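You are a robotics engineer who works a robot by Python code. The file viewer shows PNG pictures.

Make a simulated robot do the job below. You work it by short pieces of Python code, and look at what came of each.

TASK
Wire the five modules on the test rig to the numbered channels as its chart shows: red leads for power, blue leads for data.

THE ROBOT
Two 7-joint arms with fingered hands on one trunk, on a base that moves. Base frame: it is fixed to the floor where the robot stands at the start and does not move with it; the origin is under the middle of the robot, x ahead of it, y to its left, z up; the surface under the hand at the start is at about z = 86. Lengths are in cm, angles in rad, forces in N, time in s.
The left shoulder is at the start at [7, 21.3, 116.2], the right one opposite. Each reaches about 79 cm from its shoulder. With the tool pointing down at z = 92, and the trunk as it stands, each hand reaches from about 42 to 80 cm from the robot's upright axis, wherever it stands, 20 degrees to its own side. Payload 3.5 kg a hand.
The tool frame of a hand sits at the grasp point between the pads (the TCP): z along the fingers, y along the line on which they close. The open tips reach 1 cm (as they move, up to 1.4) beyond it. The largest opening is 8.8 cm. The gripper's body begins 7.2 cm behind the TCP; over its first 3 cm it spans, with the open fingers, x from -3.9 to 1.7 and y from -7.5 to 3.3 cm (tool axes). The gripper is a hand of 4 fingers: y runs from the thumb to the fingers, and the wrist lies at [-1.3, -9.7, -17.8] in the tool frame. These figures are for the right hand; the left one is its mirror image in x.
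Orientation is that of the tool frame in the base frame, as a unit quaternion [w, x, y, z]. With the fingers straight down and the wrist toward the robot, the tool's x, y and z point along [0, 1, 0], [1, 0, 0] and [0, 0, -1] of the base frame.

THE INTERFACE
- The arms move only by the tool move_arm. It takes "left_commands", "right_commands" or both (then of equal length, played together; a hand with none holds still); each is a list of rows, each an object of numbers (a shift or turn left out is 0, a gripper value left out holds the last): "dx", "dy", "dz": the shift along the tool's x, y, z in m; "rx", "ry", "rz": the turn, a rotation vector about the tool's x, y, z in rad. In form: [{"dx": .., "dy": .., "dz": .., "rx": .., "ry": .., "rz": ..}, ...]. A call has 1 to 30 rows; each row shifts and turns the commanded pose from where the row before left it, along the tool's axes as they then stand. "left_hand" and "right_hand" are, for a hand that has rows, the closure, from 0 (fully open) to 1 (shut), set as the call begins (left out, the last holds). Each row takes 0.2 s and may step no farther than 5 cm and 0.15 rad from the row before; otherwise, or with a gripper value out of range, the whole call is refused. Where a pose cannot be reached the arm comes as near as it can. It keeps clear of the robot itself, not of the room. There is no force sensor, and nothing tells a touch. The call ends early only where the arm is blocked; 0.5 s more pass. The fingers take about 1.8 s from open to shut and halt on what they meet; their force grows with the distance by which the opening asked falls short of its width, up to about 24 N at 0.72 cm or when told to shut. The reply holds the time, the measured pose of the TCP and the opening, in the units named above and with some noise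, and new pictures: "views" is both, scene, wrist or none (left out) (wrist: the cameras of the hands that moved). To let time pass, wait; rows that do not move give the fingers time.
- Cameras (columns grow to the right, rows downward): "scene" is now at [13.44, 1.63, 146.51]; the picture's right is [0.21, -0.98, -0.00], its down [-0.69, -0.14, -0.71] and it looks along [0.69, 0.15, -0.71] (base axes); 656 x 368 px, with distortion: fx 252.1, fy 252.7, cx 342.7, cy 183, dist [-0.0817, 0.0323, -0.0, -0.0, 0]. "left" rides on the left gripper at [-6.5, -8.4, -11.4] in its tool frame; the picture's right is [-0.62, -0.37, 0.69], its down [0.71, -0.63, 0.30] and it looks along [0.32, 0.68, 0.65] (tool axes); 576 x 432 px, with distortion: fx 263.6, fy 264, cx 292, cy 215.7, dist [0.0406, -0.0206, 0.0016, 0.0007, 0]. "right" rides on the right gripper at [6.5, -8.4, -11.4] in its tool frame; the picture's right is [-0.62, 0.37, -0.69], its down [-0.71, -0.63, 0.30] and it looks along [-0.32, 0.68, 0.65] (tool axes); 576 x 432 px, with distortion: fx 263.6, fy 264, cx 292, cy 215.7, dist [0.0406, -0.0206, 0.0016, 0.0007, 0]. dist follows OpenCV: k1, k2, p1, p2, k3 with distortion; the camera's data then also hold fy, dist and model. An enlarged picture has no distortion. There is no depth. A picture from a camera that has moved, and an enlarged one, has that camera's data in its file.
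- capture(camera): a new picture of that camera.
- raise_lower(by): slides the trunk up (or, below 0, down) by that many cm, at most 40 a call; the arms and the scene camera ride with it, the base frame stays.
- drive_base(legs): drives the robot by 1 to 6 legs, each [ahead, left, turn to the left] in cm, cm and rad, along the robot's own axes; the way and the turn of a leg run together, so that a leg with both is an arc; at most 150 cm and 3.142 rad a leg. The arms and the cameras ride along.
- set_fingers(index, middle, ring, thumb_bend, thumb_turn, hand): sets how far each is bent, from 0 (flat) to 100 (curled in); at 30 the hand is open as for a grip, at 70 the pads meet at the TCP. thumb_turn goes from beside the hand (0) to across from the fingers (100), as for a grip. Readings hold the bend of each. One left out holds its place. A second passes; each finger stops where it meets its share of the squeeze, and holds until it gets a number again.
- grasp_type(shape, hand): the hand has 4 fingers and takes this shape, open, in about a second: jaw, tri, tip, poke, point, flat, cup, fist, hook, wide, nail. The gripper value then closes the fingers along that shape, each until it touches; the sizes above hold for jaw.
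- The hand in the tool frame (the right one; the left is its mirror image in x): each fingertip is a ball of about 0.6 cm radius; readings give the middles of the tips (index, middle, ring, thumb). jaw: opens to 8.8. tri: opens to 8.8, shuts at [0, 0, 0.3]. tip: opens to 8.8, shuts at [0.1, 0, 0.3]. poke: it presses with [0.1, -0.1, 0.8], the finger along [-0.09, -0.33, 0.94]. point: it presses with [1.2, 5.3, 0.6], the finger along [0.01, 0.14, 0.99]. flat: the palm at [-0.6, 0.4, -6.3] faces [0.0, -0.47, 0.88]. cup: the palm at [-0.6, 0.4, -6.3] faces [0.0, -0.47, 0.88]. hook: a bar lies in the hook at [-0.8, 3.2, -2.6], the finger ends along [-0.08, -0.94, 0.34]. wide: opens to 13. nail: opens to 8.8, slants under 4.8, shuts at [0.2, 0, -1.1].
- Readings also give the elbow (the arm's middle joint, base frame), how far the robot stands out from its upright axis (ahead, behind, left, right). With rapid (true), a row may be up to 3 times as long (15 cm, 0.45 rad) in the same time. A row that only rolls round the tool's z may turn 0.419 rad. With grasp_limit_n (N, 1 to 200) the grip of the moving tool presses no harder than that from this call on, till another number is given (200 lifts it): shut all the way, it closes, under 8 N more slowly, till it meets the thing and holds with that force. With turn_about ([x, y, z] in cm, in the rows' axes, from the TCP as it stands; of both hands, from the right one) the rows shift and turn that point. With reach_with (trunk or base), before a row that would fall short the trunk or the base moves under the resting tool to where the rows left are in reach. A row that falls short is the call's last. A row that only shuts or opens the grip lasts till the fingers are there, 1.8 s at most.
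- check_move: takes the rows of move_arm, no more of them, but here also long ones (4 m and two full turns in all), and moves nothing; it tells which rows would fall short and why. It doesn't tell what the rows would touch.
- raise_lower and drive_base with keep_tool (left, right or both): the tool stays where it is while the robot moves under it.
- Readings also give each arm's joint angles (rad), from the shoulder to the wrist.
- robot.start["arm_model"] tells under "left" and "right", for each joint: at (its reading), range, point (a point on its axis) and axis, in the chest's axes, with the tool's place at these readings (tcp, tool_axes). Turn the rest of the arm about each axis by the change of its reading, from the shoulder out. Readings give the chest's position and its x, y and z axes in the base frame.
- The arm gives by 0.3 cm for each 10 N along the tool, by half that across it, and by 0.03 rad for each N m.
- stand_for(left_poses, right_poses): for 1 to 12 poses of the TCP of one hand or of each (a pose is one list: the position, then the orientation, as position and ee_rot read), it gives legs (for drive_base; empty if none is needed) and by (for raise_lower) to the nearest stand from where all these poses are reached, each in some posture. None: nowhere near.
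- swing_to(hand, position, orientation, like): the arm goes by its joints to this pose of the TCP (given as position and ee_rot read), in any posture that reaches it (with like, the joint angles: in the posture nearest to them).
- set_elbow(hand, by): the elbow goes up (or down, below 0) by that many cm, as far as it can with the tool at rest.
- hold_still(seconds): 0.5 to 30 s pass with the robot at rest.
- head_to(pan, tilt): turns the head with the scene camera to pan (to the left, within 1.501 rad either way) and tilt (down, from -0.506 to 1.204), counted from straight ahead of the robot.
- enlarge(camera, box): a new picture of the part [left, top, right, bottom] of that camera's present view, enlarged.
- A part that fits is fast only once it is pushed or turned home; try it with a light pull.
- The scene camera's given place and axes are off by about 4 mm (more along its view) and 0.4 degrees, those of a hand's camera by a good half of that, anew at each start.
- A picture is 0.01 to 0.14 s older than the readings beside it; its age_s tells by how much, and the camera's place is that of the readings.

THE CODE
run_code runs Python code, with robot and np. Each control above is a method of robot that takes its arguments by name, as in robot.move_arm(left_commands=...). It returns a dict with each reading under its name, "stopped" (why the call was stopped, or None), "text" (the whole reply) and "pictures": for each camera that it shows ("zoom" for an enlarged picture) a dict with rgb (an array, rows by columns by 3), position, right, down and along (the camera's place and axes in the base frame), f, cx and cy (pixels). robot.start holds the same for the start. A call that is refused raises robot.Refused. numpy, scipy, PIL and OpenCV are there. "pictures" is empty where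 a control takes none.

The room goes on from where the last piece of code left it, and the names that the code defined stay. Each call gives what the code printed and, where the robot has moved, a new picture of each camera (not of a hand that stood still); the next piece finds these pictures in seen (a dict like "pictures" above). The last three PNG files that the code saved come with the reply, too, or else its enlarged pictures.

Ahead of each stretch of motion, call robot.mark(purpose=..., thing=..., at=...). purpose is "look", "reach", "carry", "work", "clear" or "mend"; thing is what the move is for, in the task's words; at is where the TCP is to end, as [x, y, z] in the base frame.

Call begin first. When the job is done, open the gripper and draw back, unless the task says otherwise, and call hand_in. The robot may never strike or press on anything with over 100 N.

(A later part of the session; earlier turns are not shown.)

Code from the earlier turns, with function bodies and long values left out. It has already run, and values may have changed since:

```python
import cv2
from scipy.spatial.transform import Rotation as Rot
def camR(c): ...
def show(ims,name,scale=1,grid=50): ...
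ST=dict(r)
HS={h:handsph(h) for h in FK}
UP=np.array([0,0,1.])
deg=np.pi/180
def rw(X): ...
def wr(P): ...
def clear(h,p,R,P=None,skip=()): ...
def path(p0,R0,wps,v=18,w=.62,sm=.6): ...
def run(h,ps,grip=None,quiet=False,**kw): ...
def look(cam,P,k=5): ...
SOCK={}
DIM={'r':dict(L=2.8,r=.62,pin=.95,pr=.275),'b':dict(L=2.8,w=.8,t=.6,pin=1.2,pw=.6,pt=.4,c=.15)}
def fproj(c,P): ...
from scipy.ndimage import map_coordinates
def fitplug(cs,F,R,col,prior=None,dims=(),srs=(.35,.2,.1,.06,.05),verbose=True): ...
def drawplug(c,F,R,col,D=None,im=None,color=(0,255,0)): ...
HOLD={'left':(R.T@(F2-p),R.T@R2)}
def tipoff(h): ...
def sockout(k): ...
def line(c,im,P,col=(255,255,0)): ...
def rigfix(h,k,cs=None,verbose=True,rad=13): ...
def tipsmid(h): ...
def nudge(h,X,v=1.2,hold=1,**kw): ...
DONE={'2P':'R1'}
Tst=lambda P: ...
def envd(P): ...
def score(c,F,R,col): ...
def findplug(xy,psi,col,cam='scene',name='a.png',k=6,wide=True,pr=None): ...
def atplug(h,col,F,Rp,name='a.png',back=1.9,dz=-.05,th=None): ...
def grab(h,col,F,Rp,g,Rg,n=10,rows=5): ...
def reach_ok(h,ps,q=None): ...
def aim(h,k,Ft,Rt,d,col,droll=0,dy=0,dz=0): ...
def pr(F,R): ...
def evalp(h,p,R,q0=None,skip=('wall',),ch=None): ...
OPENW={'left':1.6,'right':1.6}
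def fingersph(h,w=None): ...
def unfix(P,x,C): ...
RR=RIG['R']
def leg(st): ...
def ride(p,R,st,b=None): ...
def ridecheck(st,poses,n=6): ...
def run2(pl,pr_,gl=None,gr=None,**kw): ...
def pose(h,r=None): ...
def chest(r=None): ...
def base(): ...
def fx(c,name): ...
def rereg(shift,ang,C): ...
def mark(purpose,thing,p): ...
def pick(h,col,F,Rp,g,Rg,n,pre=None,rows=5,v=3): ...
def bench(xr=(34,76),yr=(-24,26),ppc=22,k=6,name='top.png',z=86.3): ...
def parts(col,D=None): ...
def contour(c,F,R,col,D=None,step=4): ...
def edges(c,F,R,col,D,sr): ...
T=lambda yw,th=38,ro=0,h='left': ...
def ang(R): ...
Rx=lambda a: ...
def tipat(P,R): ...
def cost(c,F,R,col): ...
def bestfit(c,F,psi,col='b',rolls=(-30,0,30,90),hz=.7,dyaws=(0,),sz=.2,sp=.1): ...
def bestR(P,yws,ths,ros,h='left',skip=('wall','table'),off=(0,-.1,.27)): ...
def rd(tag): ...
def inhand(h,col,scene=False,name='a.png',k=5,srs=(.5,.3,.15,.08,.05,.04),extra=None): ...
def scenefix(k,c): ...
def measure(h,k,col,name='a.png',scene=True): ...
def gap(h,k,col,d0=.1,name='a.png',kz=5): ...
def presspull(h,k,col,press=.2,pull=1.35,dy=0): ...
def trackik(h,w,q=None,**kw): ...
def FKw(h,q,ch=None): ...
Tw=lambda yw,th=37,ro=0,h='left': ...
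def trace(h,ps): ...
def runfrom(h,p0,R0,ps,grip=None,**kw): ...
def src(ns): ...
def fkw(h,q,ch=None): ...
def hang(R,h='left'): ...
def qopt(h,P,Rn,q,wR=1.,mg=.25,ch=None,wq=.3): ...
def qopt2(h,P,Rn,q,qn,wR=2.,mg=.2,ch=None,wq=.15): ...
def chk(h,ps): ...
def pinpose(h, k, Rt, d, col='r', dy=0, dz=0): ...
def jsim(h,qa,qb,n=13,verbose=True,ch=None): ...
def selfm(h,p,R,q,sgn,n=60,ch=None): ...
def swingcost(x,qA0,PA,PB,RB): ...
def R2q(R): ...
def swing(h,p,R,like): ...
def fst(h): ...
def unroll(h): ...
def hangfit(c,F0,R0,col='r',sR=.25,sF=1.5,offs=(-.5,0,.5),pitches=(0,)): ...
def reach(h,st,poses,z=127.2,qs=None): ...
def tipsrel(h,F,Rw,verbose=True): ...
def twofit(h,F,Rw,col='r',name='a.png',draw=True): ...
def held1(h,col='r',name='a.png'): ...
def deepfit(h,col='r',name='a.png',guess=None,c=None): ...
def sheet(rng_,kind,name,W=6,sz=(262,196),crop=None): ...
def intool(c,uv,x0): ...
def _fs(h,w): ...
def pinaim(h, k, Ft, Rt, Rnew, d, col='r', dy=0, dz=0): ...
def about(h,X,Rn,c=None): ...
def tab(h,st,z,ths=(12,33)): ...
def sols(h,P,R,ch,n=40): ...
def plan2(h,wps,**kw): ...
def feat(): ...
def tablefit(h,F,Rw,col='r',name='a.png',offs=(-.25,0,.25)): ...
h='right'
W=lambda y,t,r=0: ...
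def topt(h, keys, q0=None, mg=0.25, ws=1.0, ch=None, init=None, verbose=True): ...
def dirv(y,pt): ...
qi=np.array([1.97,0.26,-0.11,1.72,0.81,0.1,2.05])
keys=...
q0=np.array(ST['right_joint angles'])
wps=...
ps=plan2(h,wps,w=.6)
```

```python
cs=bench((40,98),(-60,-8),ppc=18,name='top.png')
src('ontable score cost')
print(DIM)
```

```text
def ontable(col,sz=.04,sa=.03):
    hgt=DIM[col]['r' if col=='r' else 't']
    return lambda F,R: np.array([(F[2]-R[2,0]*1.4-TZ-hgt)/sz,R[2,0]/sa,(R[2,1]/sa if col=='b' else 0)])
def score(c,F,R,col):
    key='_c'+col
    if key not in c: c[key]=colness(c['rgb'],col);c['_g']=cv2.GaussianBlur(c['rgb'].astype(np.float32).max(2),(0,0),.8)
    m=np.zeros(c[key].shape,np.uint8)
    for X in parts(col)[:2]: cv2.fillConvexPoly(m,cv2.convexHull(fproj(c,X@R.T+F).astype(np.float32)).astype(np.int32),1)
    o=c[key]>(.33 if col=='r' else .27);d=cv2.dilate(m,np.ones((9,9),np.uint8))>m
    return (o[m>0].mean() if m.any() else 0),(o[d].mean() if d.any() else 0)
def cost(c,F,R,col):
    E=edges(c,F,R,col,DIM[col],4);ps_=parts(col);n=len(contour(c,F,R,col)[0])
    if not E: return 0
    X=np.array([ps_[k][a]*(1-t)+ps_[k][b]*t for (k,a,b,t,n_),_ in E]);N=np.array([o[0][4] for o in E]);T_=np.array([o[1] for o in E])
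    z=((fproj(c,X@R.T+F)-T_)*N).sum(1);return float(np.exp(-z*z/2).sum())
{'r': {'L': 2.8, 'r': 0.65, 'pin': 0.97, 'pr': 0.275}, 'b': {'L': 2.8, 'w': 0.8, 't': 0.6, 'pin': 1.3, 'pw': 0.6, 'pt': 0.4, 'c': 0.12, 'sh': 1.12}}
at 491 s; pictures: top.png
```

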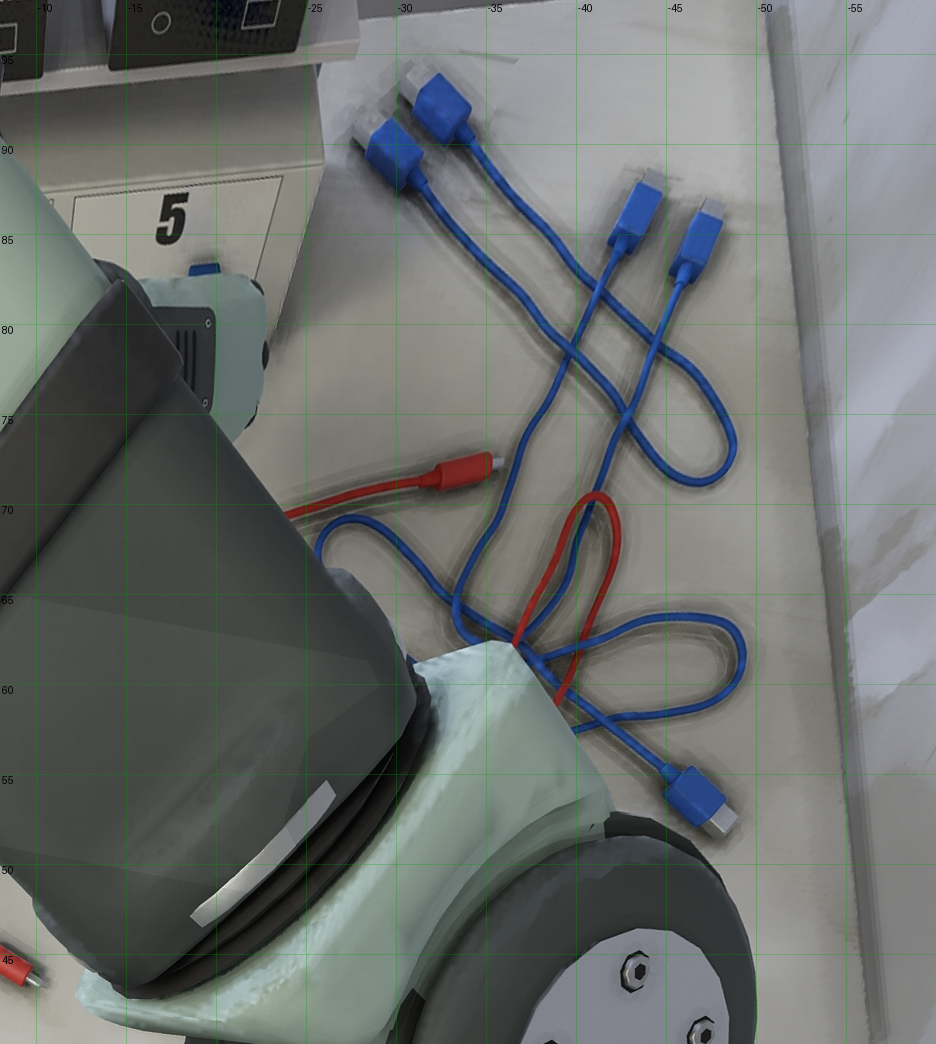

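```python
p,R=pose(h);f,Q=HOLD[h];F=p+R@f;Rw=R@Q
c=look(h,[F-Rw[:,0]*.5],6)
def circ(c,im,F,Rw,r=.65,x=0,color=(255,255,0)):
    t=np.linspace(0,2*np.pi,40);X=F+Rw[:,0]*x+r*(np.outer(np.cos(t),Rw[:,1])+np.outer(np.sin(t),Rw[:,2]));u=fproj(c,X)
    for a in u: cv2.circle(im,(int(round(a[0])),int(round(a[1]))),1,color,-1)
im=drawplug(c,F,Rw,'r');circ(c,im,F,Rw);show([im,c['rgb']],'a.png',scale=1.4,grid=0)
k='5P'
for th in (32,35,38):
  for yw in (0,3.5):
    for ro in (0,15,-15):
        Rt=T(yw,th,ro,h);pp,_=pinpose(h,k,Rt,-.35);a=RR.T@Rt@Q[:,0]
        print(th,yw,ro,'plug yaw %.1f pitch %.1f'%(np.arctan2(a[1],a[0])/deg,np.arcsin(a[2])/deg),clear(h,pp,Rt,None,('wall','board')),'cam',wr(pp+Rt@[6.5,-8.4,-11.4]).round(1))
print(HS[h].round(1))
```

```text
32 0 0 plug yaw 3.6 pitch 14.8 {'rig': (-0.1, 36), 'table': (3.4, 46), 'box': (6.9, 20)} cam [ -2.3 -11.7  16.6]
32 0 15 plug yaw -0.4 pitch 15.2 {'rig': (-0.1, 36), 'table': (2.8, 46), 'box': (9.2, 20)} cam [ -2.3 -15.   18.3]
32 0 -15 plug yaw 7.4 pitch 13.3 {'rig': (-0.1, 36), 'table': (3.6, 43), 'box': (3.7, 0)} cam [-2.3 -9.  14. ]
32 3.5 0 plug yaw 7.1 pitch 14.8 {'rig': (0.4, 36), 'table': (3.4, 46), 'box': (7.3, 20)} cam [ -2.8 -11.8  16.6]
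32 3.5 15 plug yaw 3.1 pitch 15.2 {'rig': (0.2, 36), 'table': (2.8, 46), 'box': (9.7, 20)} cam [ -2.6 -15.1  18.3]
32 3.5 -15 plug yaw 10.9 pitch 13.3 {'rig': (0.6, 36), 'table': (3.6, 43), 'box': (3.9, 0)} cam [-3.  -9.1 14. ]
35 0 0 plug yaw 3.7 pitch 17.8 {'rig': (0.5, 36), 'table': (3.1, 46), 'box': (6.5, 20)} cam [ -2.9 -11.7  16.4]
35 0 15 plug yaw -1.2 pitch 18.1 {'rig': (0.5, 36), 'table': (2.5, 46), 'box': (8.7, 20)} cam [ -2.9 -14.9  18.2]
35 0 -15 plug yaw 8.3 pitch 16.2 {'rig': (0.5, 36), 'table': (3.4, 44), 'box': (3.1, 0)} cam [-2.9 -9.  13.9]
35 3.5 0 plug yaw 7.2 pitch 17.8 {'rig': (1.1, 36), 'table': (3.1, 46), 'box': (7.0, 20)} cam [ -3.4 -11.9  16.4]
35 3.5 15 plug yaw 2.3 pitch 18.1 {'rig': (0.8, 36), 'table': (2.5, 46), 'box': (9.2, 20)} cam [ -3.2 -15.1  18.2]
35 3.5 -15 plug yaw 11.8 pitch 16.2 {'rig': (1.2, 36), 'table': (3.4, 44), 'box': (3.3, 0)} cam [-3.6 -9.2 13.9]
38 0 0 plug yaw 3.8 pitch 20.8 {'rig': (1.2, 36), 'table': (2.9, 46), 'box': (6.1, 0)} cam [ -3.5 -11.7  16.2]
38 0 15 plug yaw -2.0 pitch 21.0 {'rig': (1.2, 36), 'table': (2.3, 46), 'box': (8.3, 20)} cam [ -3.5 -14.9  18. ]
38 0 -15 plug yaw 9.2 pitch 19.1 {'rig': (1.2, 36), 'table': (3.3, 44), 'box': (2.5, 0)} cam [-3.5 -9.  13.7]
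38 3.5 0 plug yaw 7.3 pitch 20.8 {'rig': (1.4, 40), 'table': (2.9, 46), 'box': (6.5, 0)} cam [ -4.  -11.9  16.2]
38 3.5 15 plug yaw 1.5 pitch 21.0 {'rig': (1.4, 40), 'table': (2.3, 46), 'box': (8.8, 20)} cam [ -3.8 -15.1  18. ]
38 3.5 -15 plug yaw 12.7 pitch 19.1 {'rig': (1.4, 40), 'table': (3.3, 44), 'box': (2.8, 0)} cam [-4.2 -9.3 13.7]
[[ -1.3  -9.7 -17.8   4.3]
 [ -1.3  -7.  -14.2   2.8]
 [  1.9  -5.7 -12.5   1. ]
 [  1.9  -4.9 -11.5   1. ]
 [  1.6  -4.6 -13.3   1. ]
 [  1.6  -3.8 -12.3   1. ]
 [  0.7  -3.7 -14.    1. ]
 [  0.7  -2.9 -13.    1. ]
 [ -0.5  -3.2 -14.4   1. ]
 [ -0.5  -2.5 -13.3   1. ]
 [ -2.   -3.2 -14.4   1. ]
 [ -2.   -2.5 -13.3   1. ]
 [ -3.3  -3.7 -14.    1. ]
 [ -3.3  -2.9 -13.    1. ]
 [ -4.1  -4.6 -13.3   1. ]
 [ -4.1  -3.8 -12.3   1. ]
 [ -4.5  -5.7 -12.5   1. ]
 [ -4.5  -4.9 -11.5   1. ]
 [ -4.1  -6.8 -11.7   1. ]
 [ -4.1  -6.1 -10.6   1. ]
 [ -3.3  -7.7 -11.    1. ]
 [ -3.3  -7.  -10.    1. ]
 [ -2.   -8.2 -10.6   1. ]
 [ -2.   -7.4  -9.6   1. ]
 [ -0.5  -8.2 -10.6   1. ]
 [ -0.5  -7.4  -9.6   1. ]
 [  0.7  -7.7 -11.    1. ]
 [  0.7  -7.  -10.    1. ]
 [  1.6  -6.8 -11.7   1. ]
 [  1.6  -6.1 -10.6   1. ]
 [ -1.2  -3.7  -9.7   2.7]
 [ -1.1  -1.5  -8.2   2.6]
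 [ -2.3   1.   -6.8   1.5]
 [  0.    1.   -6.8   1.5]
 [  0.4  -3.2  -6.3   1.5]
 [  0.2  -3.2  -4.5   1.3]
 [  6.9  -9.3 -12.2   2.6]
 [  4.   -7.3 -12.    1. ]
 [  5.5 -10.  -14.5   0.6]
 [  3.5  -8.5 -14.5   0.6]]
at 491 s; pictures: a.png
```

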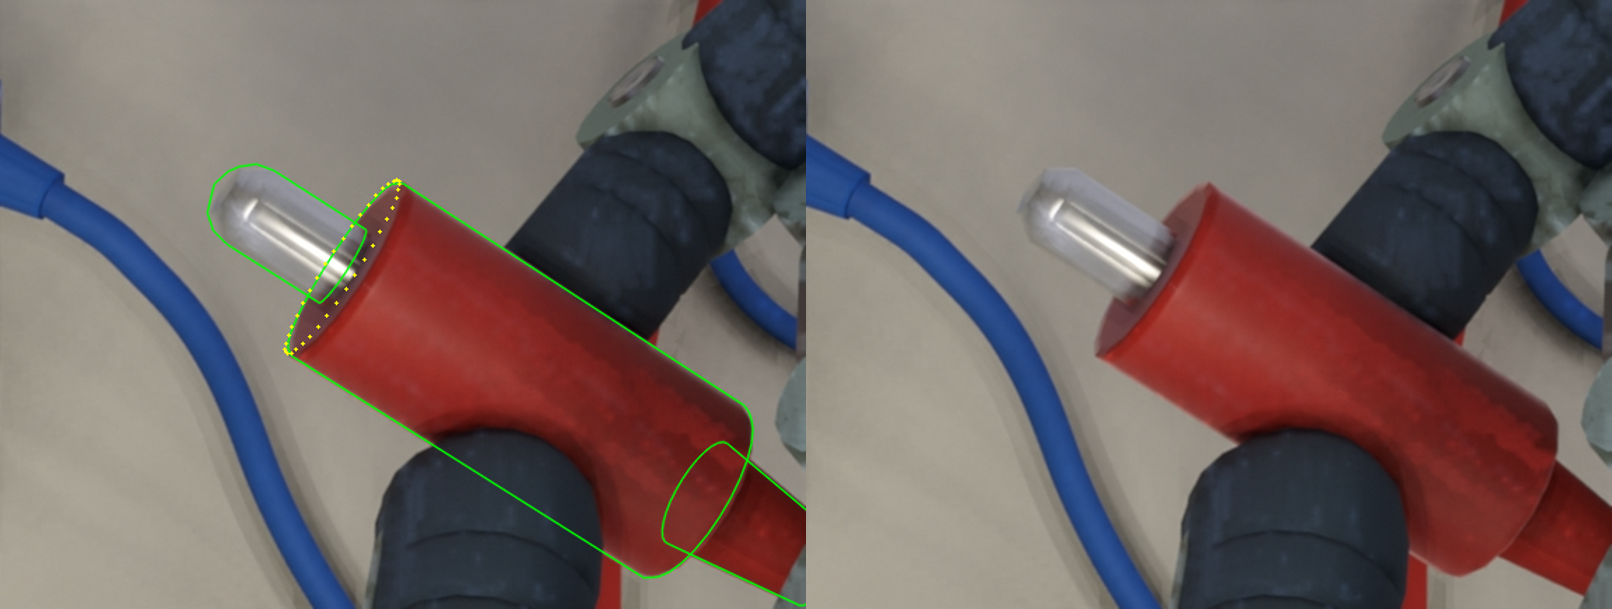

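```python
def rimpts(c,F,Rw,sr=14):
    v=Rw.T@(c['position']-F)
    if v[0]/np.linalg.norm(v)<.03: return None
    a0=np.arctan2(v[2],v[1]);t=a0+np.linspace(-.9,.9,19);X=F+.63*(np.outer(np.cos(t),Rw[:,1])+np.outer(np.sin(t),Rw[:,2]));u=fproj(c,X);d=fproj(c,X-Rw[:,0]*.1)-u;d/=np.linalg.norm(d,axis=1)[:,None]
    im=cv2.GaussianBlur(c['rgb'].astype(np.float32),(0,0),1.);ch=(im[...,0]-im[...,1])/(im[...,0]+20);o=[];s=np.arange(-sr*.5,sr*1.3,.5)
    for ui,di,ti in zip(u,d,t):
        XY=ui+s[:,None]*di;g=map_coordinates(ch,[XY[:,1],XY[:,0]],order=1,mode='nearest');gr=g[4:]-g[:-4];ok=g[:-4]>.18;gr=gr*ok;j=gr.argmax()
        if gr[j]>.02: o.append((ti,ui+s[j+2]*di,di))
    return o
def rimfit(h,name='a.png',sy=.08,kz=6,c=None,extra=None):
    p,R=pose(h);f,Q=HOLD[h];F=p+R@f;Rw=R@Q;c=c or look(h,[F-Rw[:,0]*.9],kz);ft=(np.array(ST[h+'_fingertips'])[[0,3]])@R.T+p;mid=ft.mean(0);yv=(ft[0]-ft[1])/np.linalg.norm(ft[0]-ft[1])
    def pr0(F,Rw): 
        x=F+Rw[:,0]*((mid-F)@Rw[:,0]);return np.r_[(x-mid)@yv/sy,Rw[:,0]@yv/.06]
    F,Rw,_=fitplug([c],F,Rw,'r',prior=pr0,srs=(.3,.15,.08,.05),verbose=False)
    for it in range(2):
        o=rimpts(c,F,Rw)
        def pr(F2,R2):
            if not o: return pr0(F2,R2)
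            t=np.array([a[0] for a in o]);U=np.array([a[1] for a in o]);D=np.array([a[2] for a in o]);u=fproj(c,F2+.62*(np.outer(np.cos(t),R2[:,1])+np.outer(np.sin(t),R2[:,2])));z=((u-U)*D).sum(1)/.7
            return np.r_[pr0(F2,R2),np.sign(z)*np.sqrt(np.log1p(z*z))*1.0]
        F,Rw,_=fitplug([c],F,Rw,'r',prior=pr,srs=(.08,.05,.04),verbose=False)
    HOLD[h]=(R.T@(F-p),R.T@Rw);unroll(h);f,Q=HOLD[h];s=-1 if h=='left' else 1
    print(' rimfit',f.round(2),'tilt %.1f yaw %.1f'%(np.arctan2(Q[2,0],s*Q[0,0])/deg,np.arcsin(Q[1,0])/deg),'rim',len(o or []),'edges %.0f'%cost(c,F,Rw,'r'),tipoff(h))
    im=drawplug(c,F,Rw,'r');circ(c,im,F,Rw,.62)
    for a in o or []: cv2.circle(im,tuple(int(round(x)) for x in a[1]),1,(0,255,255),-1)
    if name: show([im],name,scale=1.5,grid=0)
    return F,Rw,c
for sy in (.05,.3): F,Rw,c=rimfit(h,sy=sy)
```

```text
rimfit [ 1.78 -0.22 -0.65] tilt 14.0 yaw -5.6 rim 19 edges 110 [[-1.66, -0.89, 0.09], [-1.62, 1.25, 0.06]]
 rimfit [ 1.72 -0.15 -0.56] tilt 14.8 yaw -5.0 rim 19 edges 119 [[-1.62, -0.84, 0.17], [-1.6, 1.31, 0.14]]
at 491 s; pictures: a.png
```

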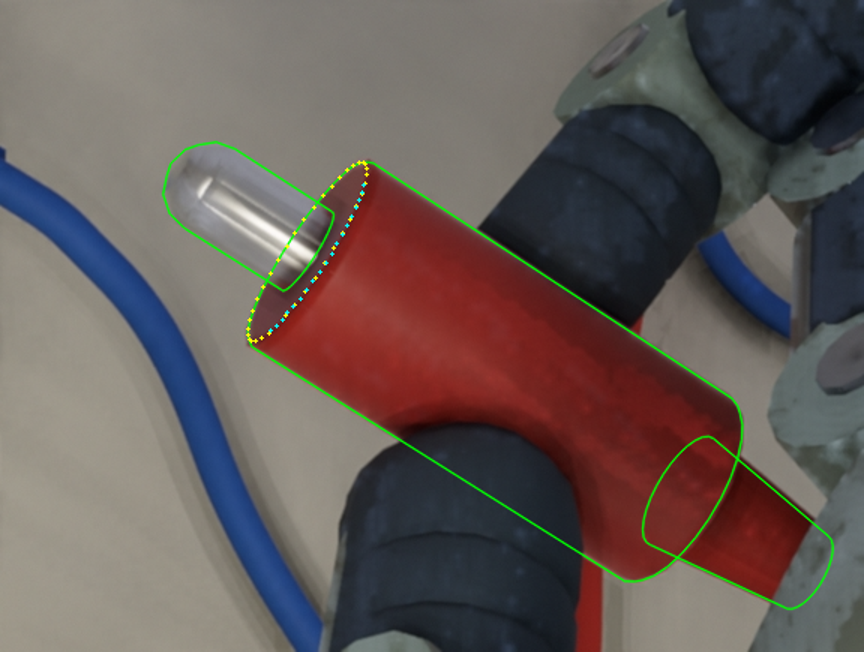

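```python
F,Rw,c=rimfit(h,sy=.08,name=None)
def plugclear(h,p,R,ks=None):
    S=np.r_[HS[h],fingersph(h)];Wd=wr(S[:,:3]@R.T+p);o={}
    for k_ in (ks or DONE):
        A=SOCK[k_]+[-3.8,0,0];B=SOCK[k_];t=np.clip((Wd[:,0]-A[0])/3.8,0,1);d=np.linalg.norm(Wd-(A+t[:,None]*(B-A)),axis=1)-S[:,3]-(.8 if k_[1]=='D' else .65)
        if d.min()<2.5: o[k_]=(round(float(d.min()),1),int(d.argmin()))
    return o
Rt=T(-2,37,0,h);pp,_=pinpose(h,k,Rt,-.35);print(clear(h,pp,Rt,None,('wall','board')),plugclear(h,pp,Rt),plugclear(h,pp+RR@[.2,0,.9],Rt))
pre,_=pinpose(h,k,Rt,1.0)
ps=plan2(h,[(pre+RR@[-2,0,.6],Rt,8),(pre,Rt,4)],skip=('wall',))
if plan2.ok:
    mark('carry','red lead to channel 5 power',pre);run(h,ps+[ps[-1]])
    F,Rw,c=rimfit(h,name=None)
def meas2(h,k,name='a.png'):
    ap,x=rigfix(h,k,verbose=True);F2,R2,c1=rimfit(h,name=None,kz=5,c=look(h,[tipsmid(h)*.4+rw(SOCK[k])*.6],5))
    C=c1['position'];Rx_=Rot.from_rotvec(x[3:]).as_matrix();Ft=C+x[:3]+Rx_@(F2-C);Rt=Rx_@R2;c=ap(c1)
    e=wr(Ft)-SOCK[k];a=(RR.T@Rt)[:,0];print(' front',e.round(2),'ball',(e+a*.7).round(2),ang(Rt))
    im=drawplug(c,Ft,Rt,'r');line(c,im,sockout(k));b=Ft+Rt[:,0]*.7;line(c,im,np.array([b,b-RR[:,0]*(e+a*.7)[0]]),(0,255,255));show([im,c['rgb']],name,scale=1.4,grid=0)
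    return Ft,Rt
Ft,Rm=meas2(h,k)
```

```text
rimfit [ 1.74 -0.17 -0.59] tilt 14.6 yaw -5.2 rim 19 edges 120 [[-1.63, -0.86, 0.15], [-1.6, 1.29, 0.11]]
{'rig': (0.6, 36), 'table': (2.9, 46), 'box': (6.1, 0)} {'5D': (-0.4, 42)} {'5D': (-0.2, 41)}
sim rows 11 err 0.00 margin 0.29 q [ 1.87  0.24 -0.17  1.72  0.77  0.07  2.23] elbow [ 53.  -2. 129.] {'rig': (1.9, 36, 10), 'board': (22.6, 50, 7), 'table': (2.9, 46, 9), 'box': (5.7, 20, 7)}
check: every row is in reach
t 493.7 right [ 74.96 -14.46  89.39] err [0.09 0.02 0.08] [ 0.2 -0.1 -0. ] open 0.76 q [ 1.8  -0.02 -0.48  1.77  0.41 -0.02  2.42] chest z 123.23
 rimfit [ 1.76 -0.22 -0.64] tilt 15.7 yaw -3.2 rim 19 edges 147 [[-1.61, -0.96, 0.06], [-1.58, 1.22, 0.11]]
 rigfix n 10 shift(rig) [-0.042  0.01   0.032] rot [-0.024  0.08  -0.026] resid [0.03 0.   0.   0.01 0.01 0.02 0.01 0.01 0.01 0.01]
 rimfit [ 1.75 -0.21 -0.63] tilt 15.6 yaw -3.1 rim 19 edges 109 [[-1.6, -0.95, 0.07], [-1.58, 1.23, 0.12]]
 front [-1.9   0.01 -0.11] ball [-1.25  0.02  0.14] yaw 1.3 pitch 21.2 roll -1.0
at 494 s; pictures: scene, right, a.png
```

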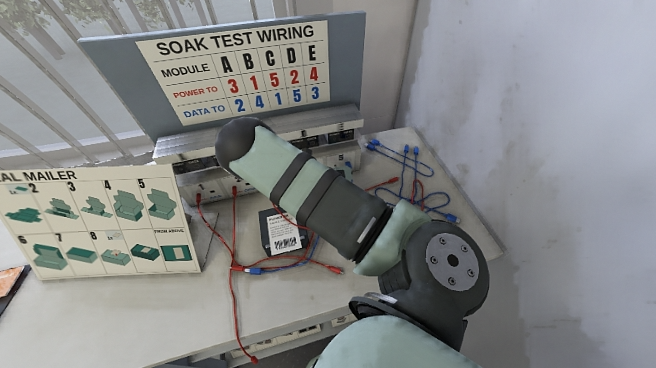

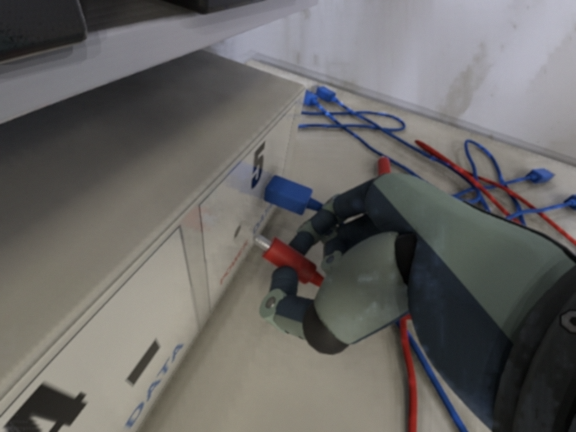

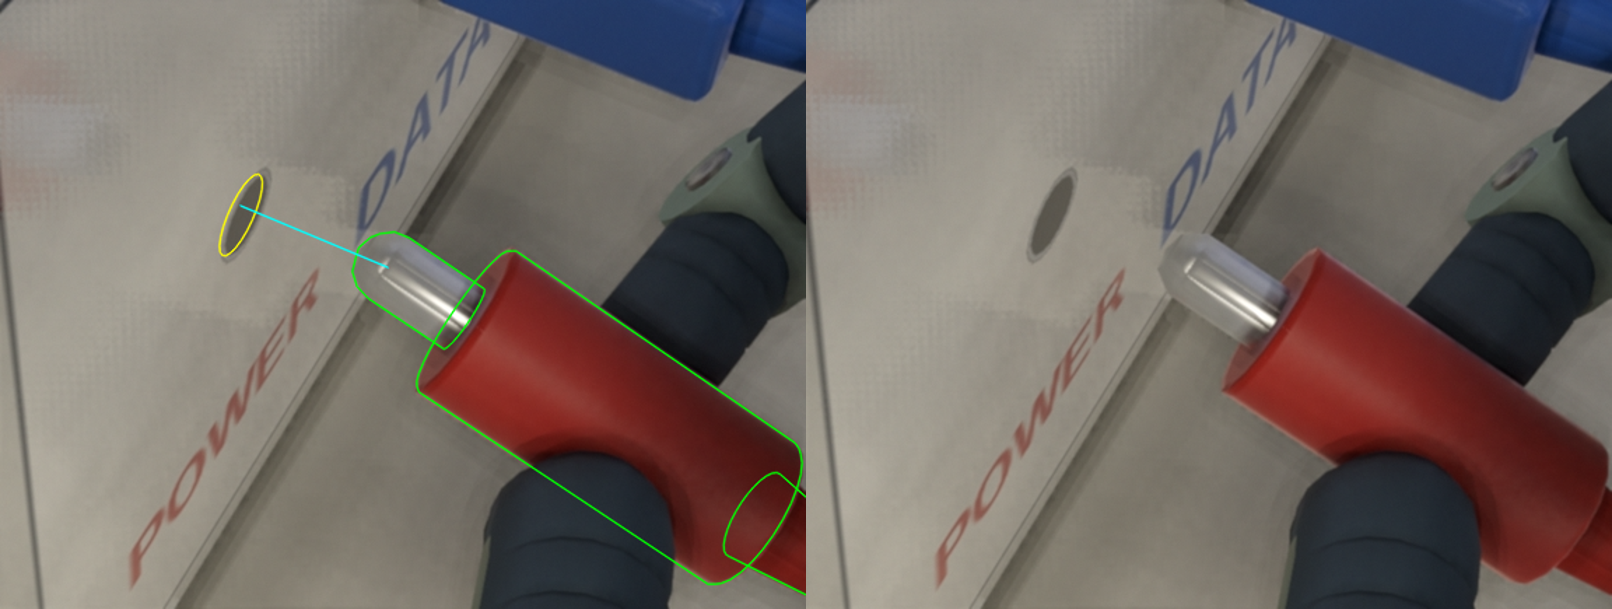

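```python
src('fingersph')
p,R=pose(h);S=np.r_[HS[h],fingersph(h)]
def blueclear(h,p,R,k_):
    S=np.r_[HS[h],fingersph(h)];Wd=wr(S[:,:3]@R.T+p)-SOCK[k_]
    d1=np.linalg.norm(np.maximum(np.abs(Wd-[-1.4,0,0])-[1.4,.8,.6],0),axis=1)-S[:,3];t=np.clip(Wd[:,0],-4.5,-2.8);d2=np.linalg.norm(Wd-np.c_[t,0*t,0*t],axis=1)-S[:,3]-.33
    return 'body %.2f(%d) relief %.2f(%d)'%(d1.min(),d1.argmin(),d2.min(),d2.argmin())
print((wr(S[40:,:3]@R.T+p)-SOCK['5D']).round(1),S[40:,3]);print(blueclear(h,p,R,'5D'))
for ro in (0,-10,-20):
    Rn=Rot.from_rotvec(RR[:,0]*ro*deg).as_matrix()@R;pp=pinaim(h,k,Ft,Rm,Rn,-.35);up=Rot.from_rotvec(RR[:,0]*ro*deg).as_matrix()@UP
    print(ro,blueclear(h,pp,Rn,'5D'),'|',blueclear(h,pp+up*.85+RR[:,0]*.2,Rn,'5D'),clear(h,pp,Rn,None,('wall','board')),evalp(h,pp,Rn)[1:3])
```

```text
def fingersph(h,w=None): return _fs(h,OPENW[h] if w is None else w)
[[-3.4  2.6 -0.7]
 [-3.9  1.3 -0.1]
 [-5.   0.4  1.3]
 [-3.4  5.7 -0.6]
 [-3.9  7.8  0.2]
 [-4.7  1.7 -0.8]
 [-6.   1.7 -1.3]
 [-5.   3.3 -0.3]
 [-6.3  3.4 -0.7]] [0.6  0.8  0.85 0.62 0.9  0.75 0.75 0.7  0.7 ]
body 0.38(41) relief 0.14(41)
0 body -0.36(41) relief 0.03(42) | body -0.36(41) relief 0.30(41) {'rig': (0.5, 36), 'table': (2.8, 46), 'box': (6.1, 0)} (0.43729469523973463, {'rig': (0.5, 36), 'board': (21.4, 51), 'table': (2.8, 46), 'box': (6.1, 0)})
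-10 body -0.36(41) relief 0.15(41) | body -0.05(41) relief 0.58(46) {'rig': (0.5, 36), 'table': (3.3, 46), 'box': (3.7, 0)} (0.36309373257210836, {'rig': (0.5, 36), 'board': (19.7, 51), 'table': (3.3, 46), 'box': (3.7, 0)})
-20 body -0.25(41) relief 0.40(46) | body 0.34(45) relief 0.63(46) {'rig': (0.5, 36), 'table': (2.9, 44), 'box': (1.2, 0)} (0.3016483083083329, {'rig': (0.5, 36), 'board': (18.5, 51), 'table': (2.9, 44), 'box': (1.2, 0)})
at 494 s; pictures: none, as the robot has not moved
```

```python
OPENW[h]=.85;p,R=pose(h);pp=pinaim(h,k,Ft,Rm,R,-.33,dz=-.03);print(blueclear(h,pp,R,'5D'),(pp-p)@RR)
mid=pp-RR[:,0]*.7
mark('work','red plug into channel 5 power',pp)
run(h,path(p,R,[(mid,R,2),(pp,R,1.2)],sm=.3)+[(pp,R)])
Ft,Rm=meas2(h,k);fst(h)
```

```text
body 0.17(42) relief 0.29(42) [ 1.309 -0.025 -0.172]
t 495.5 right [ 75.89 -14.42  89.11] err [-0.37 -0.07 -0.11] [-0.3 -0.   0. ] open 0.75 q [ 1.78  0.   -0.48  1.71  0.41 -0.05  2.4 ] chest z 123.08
 rigfix n 7 shift(rig) [-0.055  0.001  0.085] rot [ 0.037  0.091 -0.014] resid [0.   0.   0.03 0.01 0.01 0.01 0.01]
 rimfit [ 1.83 -0.24 -0.63] tilt 15.9 yaw -2.4 rim 19 edges 120 [[-1.67, -1.0, 0.04], [-1.67, 1.18, 0.09]]
 front [-0.92 -0.01 -0.3 ] ball [-0.27 -0.01 -0.05] yaw 0.5 pitch 20.8 roll -0.9
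 open 0.75 tips [[0.28, 0.83, -1.12], [0.2, -1.35, -1.19]] dist 2.18 bend [74.0, 100.0, 100.0, 50.0, 100.0] t 495.5
at 496 s; pictures: scene, right, a.png
```

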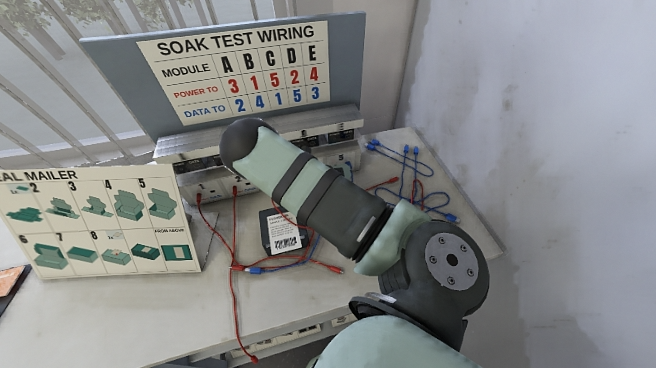

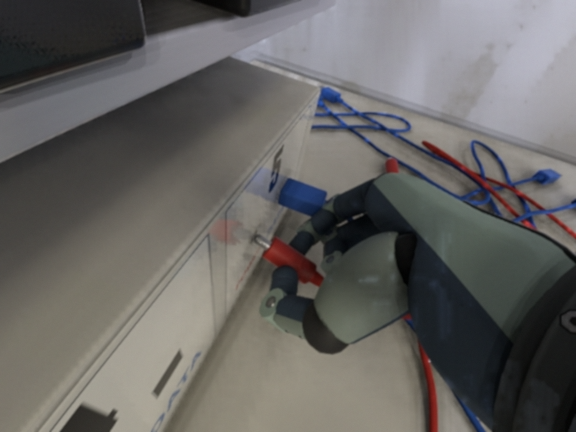

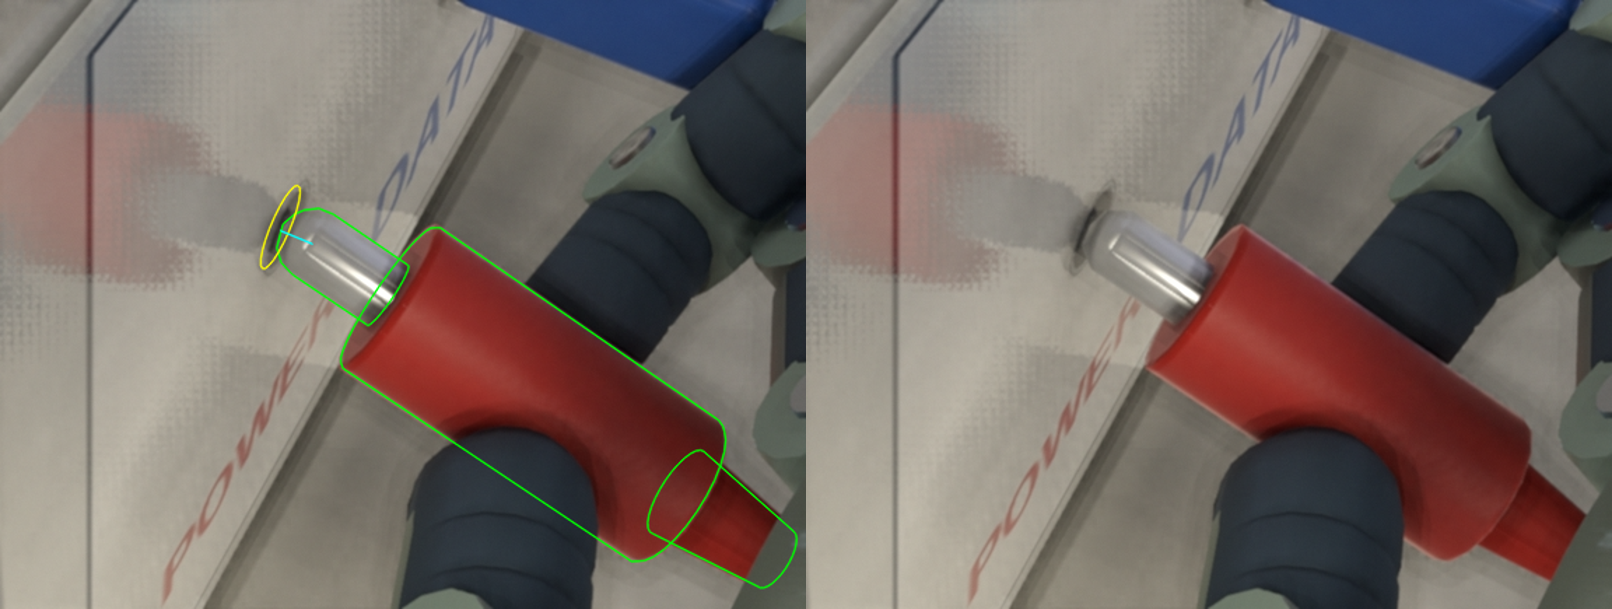

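```python
p,R=pose(h);print('cam X',wr(p+R@[6.5,-8.4,-11.4]).round(2),blueclear(h,p,R,'5D'))
nudge(h,[.33,0,.08])
Ft,Rm=meas2(h,k);fst(h)
```

```text
cam X [ -3.27 -11.66  16.03] body 0.20(41) relief 0.20(42)
t 496.5 right [ 75.99 -14.38  89.31] err [-0.23  0.01  0.12] [-0.2  0.1  0.3] open 0.75 q [ 1.78  0.   -0.48  1.7   0.41 -0.06  2.4 ] chest z 123.19
 rigfix n 7 shift(rig) [0.009 0.007 0.111] rot [ 0.061  0.114 -0.06 ] resid [0.   0.   0.04 0.01 0.01 0.01 0.01]
 rimfit [ 1.67 -0.23 -0.43] tilt 17.9 yaw -1.8 rim 19 edges 119 [[-1.56, -1.01, 0.22], [-1.6, 1.17, 0.27]]
 front [-0.78  0.01 -0.33] ball [-0.11  0.   -0.11] yaw -0.6 pitch 18.9 roll -0.6
 open 0.75 tips [[0.28, 0.83, -1.12], [0.2, -1.35, -1.19]] dist 2.18 bend [74.0, 100.0, 100.0, 50.0, 100.0] t 496.5
at 497 s; pictures: scene, a.png
```

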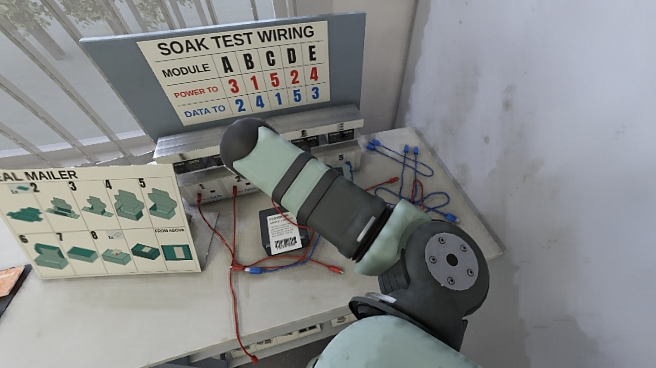

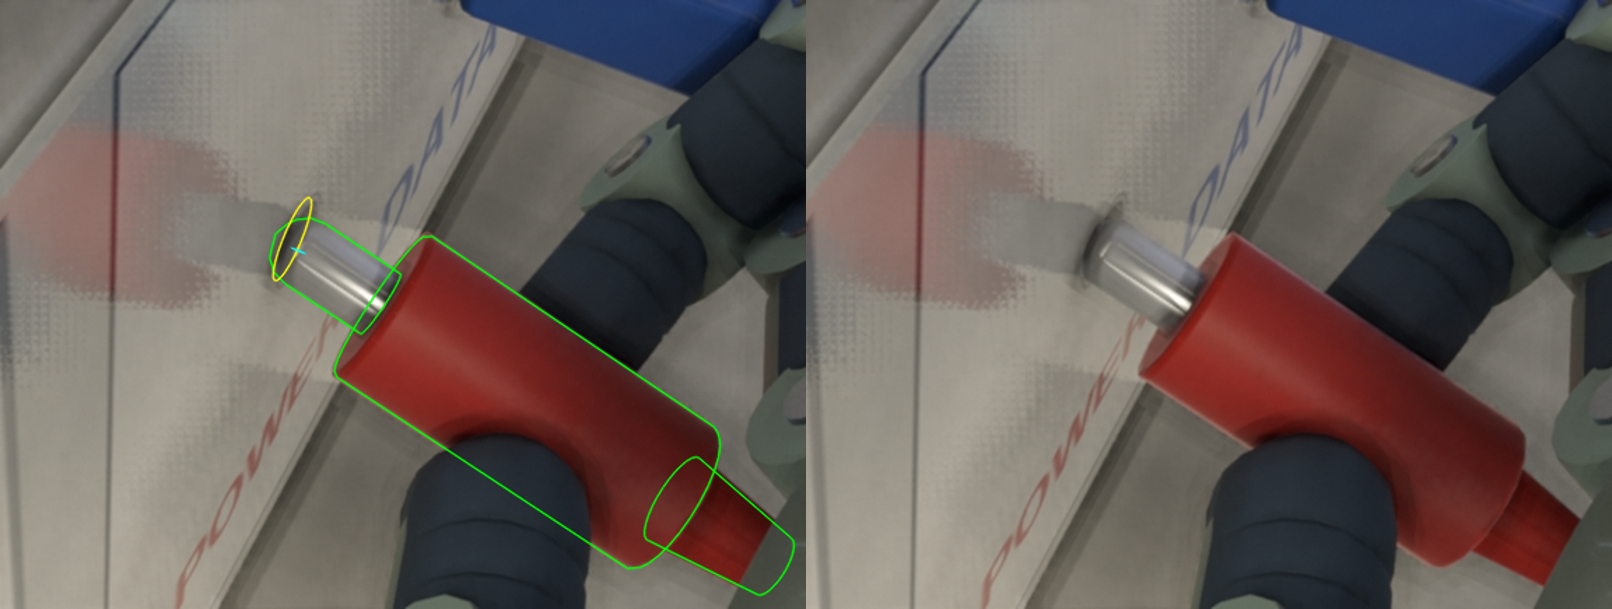

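```python
p,R=pose(h);a=p+RR@[.15,0,.05];b=p+RR@[.22,0,.45]
run(h,path(p,R,[(a,R,1.),(b,R,1.)],sm=.2)+[(b,R)])
Ft,Rm=meas2(h,k);fst(h)
```

```text
t 498.4 right [ 76.32 -14.21  89.42] err [ 0.11  0.15 -0.34] [ 0.  -0.4  0.3] open 0.74 q [ 1.78  0.01 -0.48  1.7   0.4  -0.07  2.4 ] chest z 123.18
 rigfix n 6 shift(rig) [ 0.009  0.044 -0.039] rot [ 0.061  0.139 -0.053] resid [0.   0.01 0.   0.01 0.01 0.01]
 rimfit [ 1.48 -0.03 -0.68] tilt 22.6 yaw 0.9 rim 0 edges 123 [[-1.27, -0.88, -0.06], [-1.47, 1.16, -0.02]]
 front [-0.73 -0.   -0.3 ] ball [-0.05 -0.05 -0.13] yaw -3.6 pitch 13.9 roll 0.4
 open 0.74 tips [[0.28, 0.83, -1.12], [0.14, -1.21, -1.22]] dist 2.05 bend [74.0, 100.0, 100.0, 50.0, 100.0] t 498.4
at 498 s; pictures: scene, a.png
```

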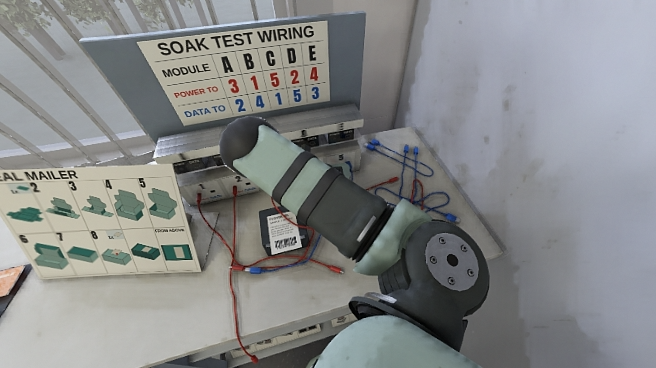

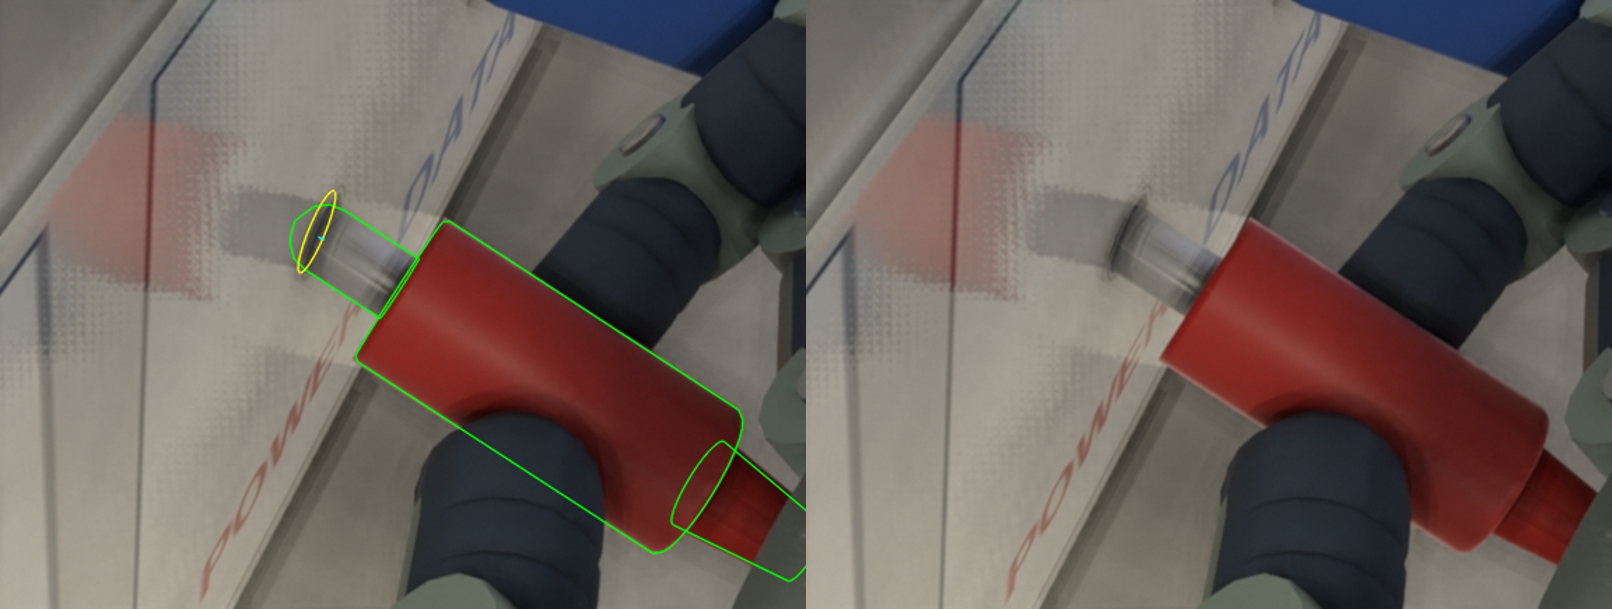

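```python
nudge(h,[0.0,-.13,.5],v=.9)
def mouth(h,k,name='a.png'):
    ap,x=rigfix(h,k,verbose=False);c=ap(look(h,[rw(SOCK[k]+[-1.6,0,0])],5));p,R=pose(h);ft=np.array(ST[h+'_fingertips'])[[0,3]]@R.T+p+x[:3];mid=ft.mean(0)
    def prior(F,Rw):
        a=RR.T@Rw[:,0];e=wr(F)-SOCK[k];t=min(-e[0]/a[0],.7);m=e+a*t;return m[1:]/.03
    o=[];a=rw(SOCK[k])-mid;a/=np.linalg.norm(a);y=np.cross(UP,a);y/=np.linalg.norm(y);R0=np.array([a,y,np.cross(a,y)]).T
    for d in (.1,.4,.7):
        F,Rw,_=fitplug([c],rw(SOCK[k])-a*d,R0,'r',prior=prior,srs=(.3,.2,.1,.06,.04),verbose=False);o.append((cost(c,F,Rw,'r'),F,Rw))
    s,F,Rw=max(o,key=lambda o:o[0]);HOLD[h]=(R.T@(F-x[:3]-p),R.T@Rw);unroll(h)
    print(' gap %.2f'%-(wr(F)-SOCK[k])[0],ang(Rw),'edges %.0f'%s,'tips mid(rig)',(wr(mid)-SOCK[k]).round(2),'tips vs plug',tipoff(h),'open',ST[h+'_opening'],'camX %.2f'%wr(c['position'])[0])
    im=drawplug(c,F,Rw,'r');line(c,im,sockout(k));show([im,c['rgb']],name,scale=1.4,grid=0);return F,Rw
Ft,Rm=mouth(h,k)
```

```text
t 499.5 right [ 76.75 -14.38  90.29] err [ 0.42 -0.04  0.37] [ 0.4  0.1 -0.8] open 0.75 q [ 1.81  0.01 -0.5   1.72  0.4  -0.06  2.38] chest z 123.19
few matches 0
 gap -0.44 yaw -43.5 pitch 44.5 roll 53.5 edges 9 tips mid(rig) [-1.09 -0.33 -3.08] tips vs plug [[-2.88, -2.76, -1.06], [-3.95, -0.82, -0.94]] open 0.75 camX -1.86
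at 500 s; pictures: scene, right, a.png
```

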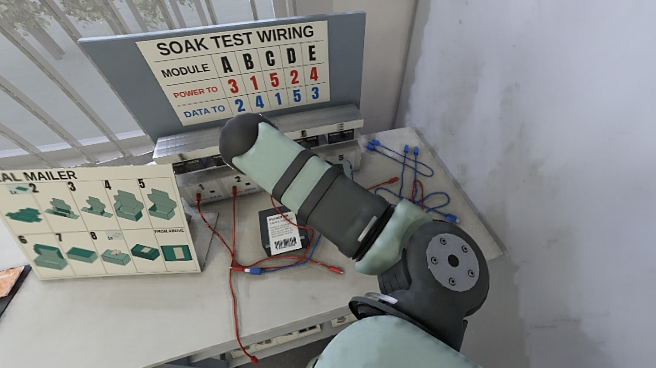

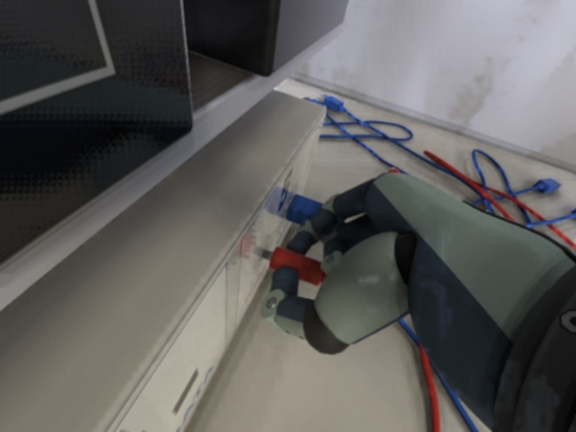

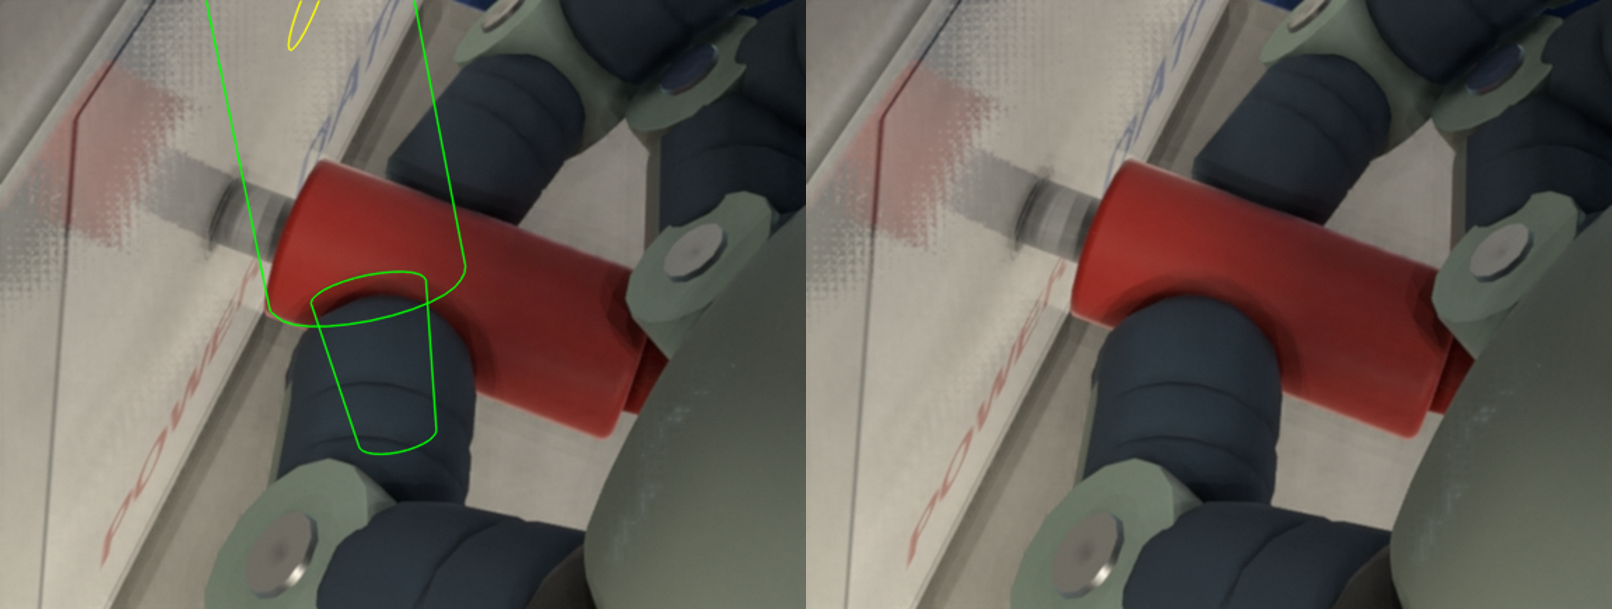

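```python
_rigfix0=rigfix
LASTX={'right':np.r_[RR@[0,.02,.05],np.array([.05,.1,-.04])*deg],'left':np.zeros(6)}
def rigfix(h,k,cs=None,verbose=True,rad=13):
    try: ap,x=_rigfix0(h,k,cs,verbose,rad)
    except Exception as e: x=np.ones(6)*9
    if np.linalg.norm(x[:3])>.45 or np.linalg.norm(x[3:])>.012 or not x.any():
        x=LASTX[h].copy();print(' (face match failed, last correction used)')
    else: LASTX[h]=x.copy()
    def ap(c):
        c=fx(c,h);c2=dict(c);c2['position']=c['position']+x[:3];c2['right'],c2['down'],c2['along']=(Rot.from_rotvec(x[3:]).as_matrix()@camR(c)).T;return c2
    return ap,x
Ft,Rm=mouth(h,k);fst(h)
```

```text
few matches 0
 (face match failed, last correction used)
 gap 0.60 yaw 2.2 pitch -2.4 roll 0.6 edges 97 tips mid(rig) [-1.57  0.05  0.34] tips vs plug [[-0.99, -0.89, 0.19], [-0.96, 1.33, 0.24]] open 0.75 camX -2.34
 open 0.75 tips [[0.28, 0.83, -1.12], [0.22, -1.39, -1.23]] dist 2.22 bend [74.0, 100.0, 100.0, 50.0, 100.0] t 499.5
at 500 s; pictures: a.png
```

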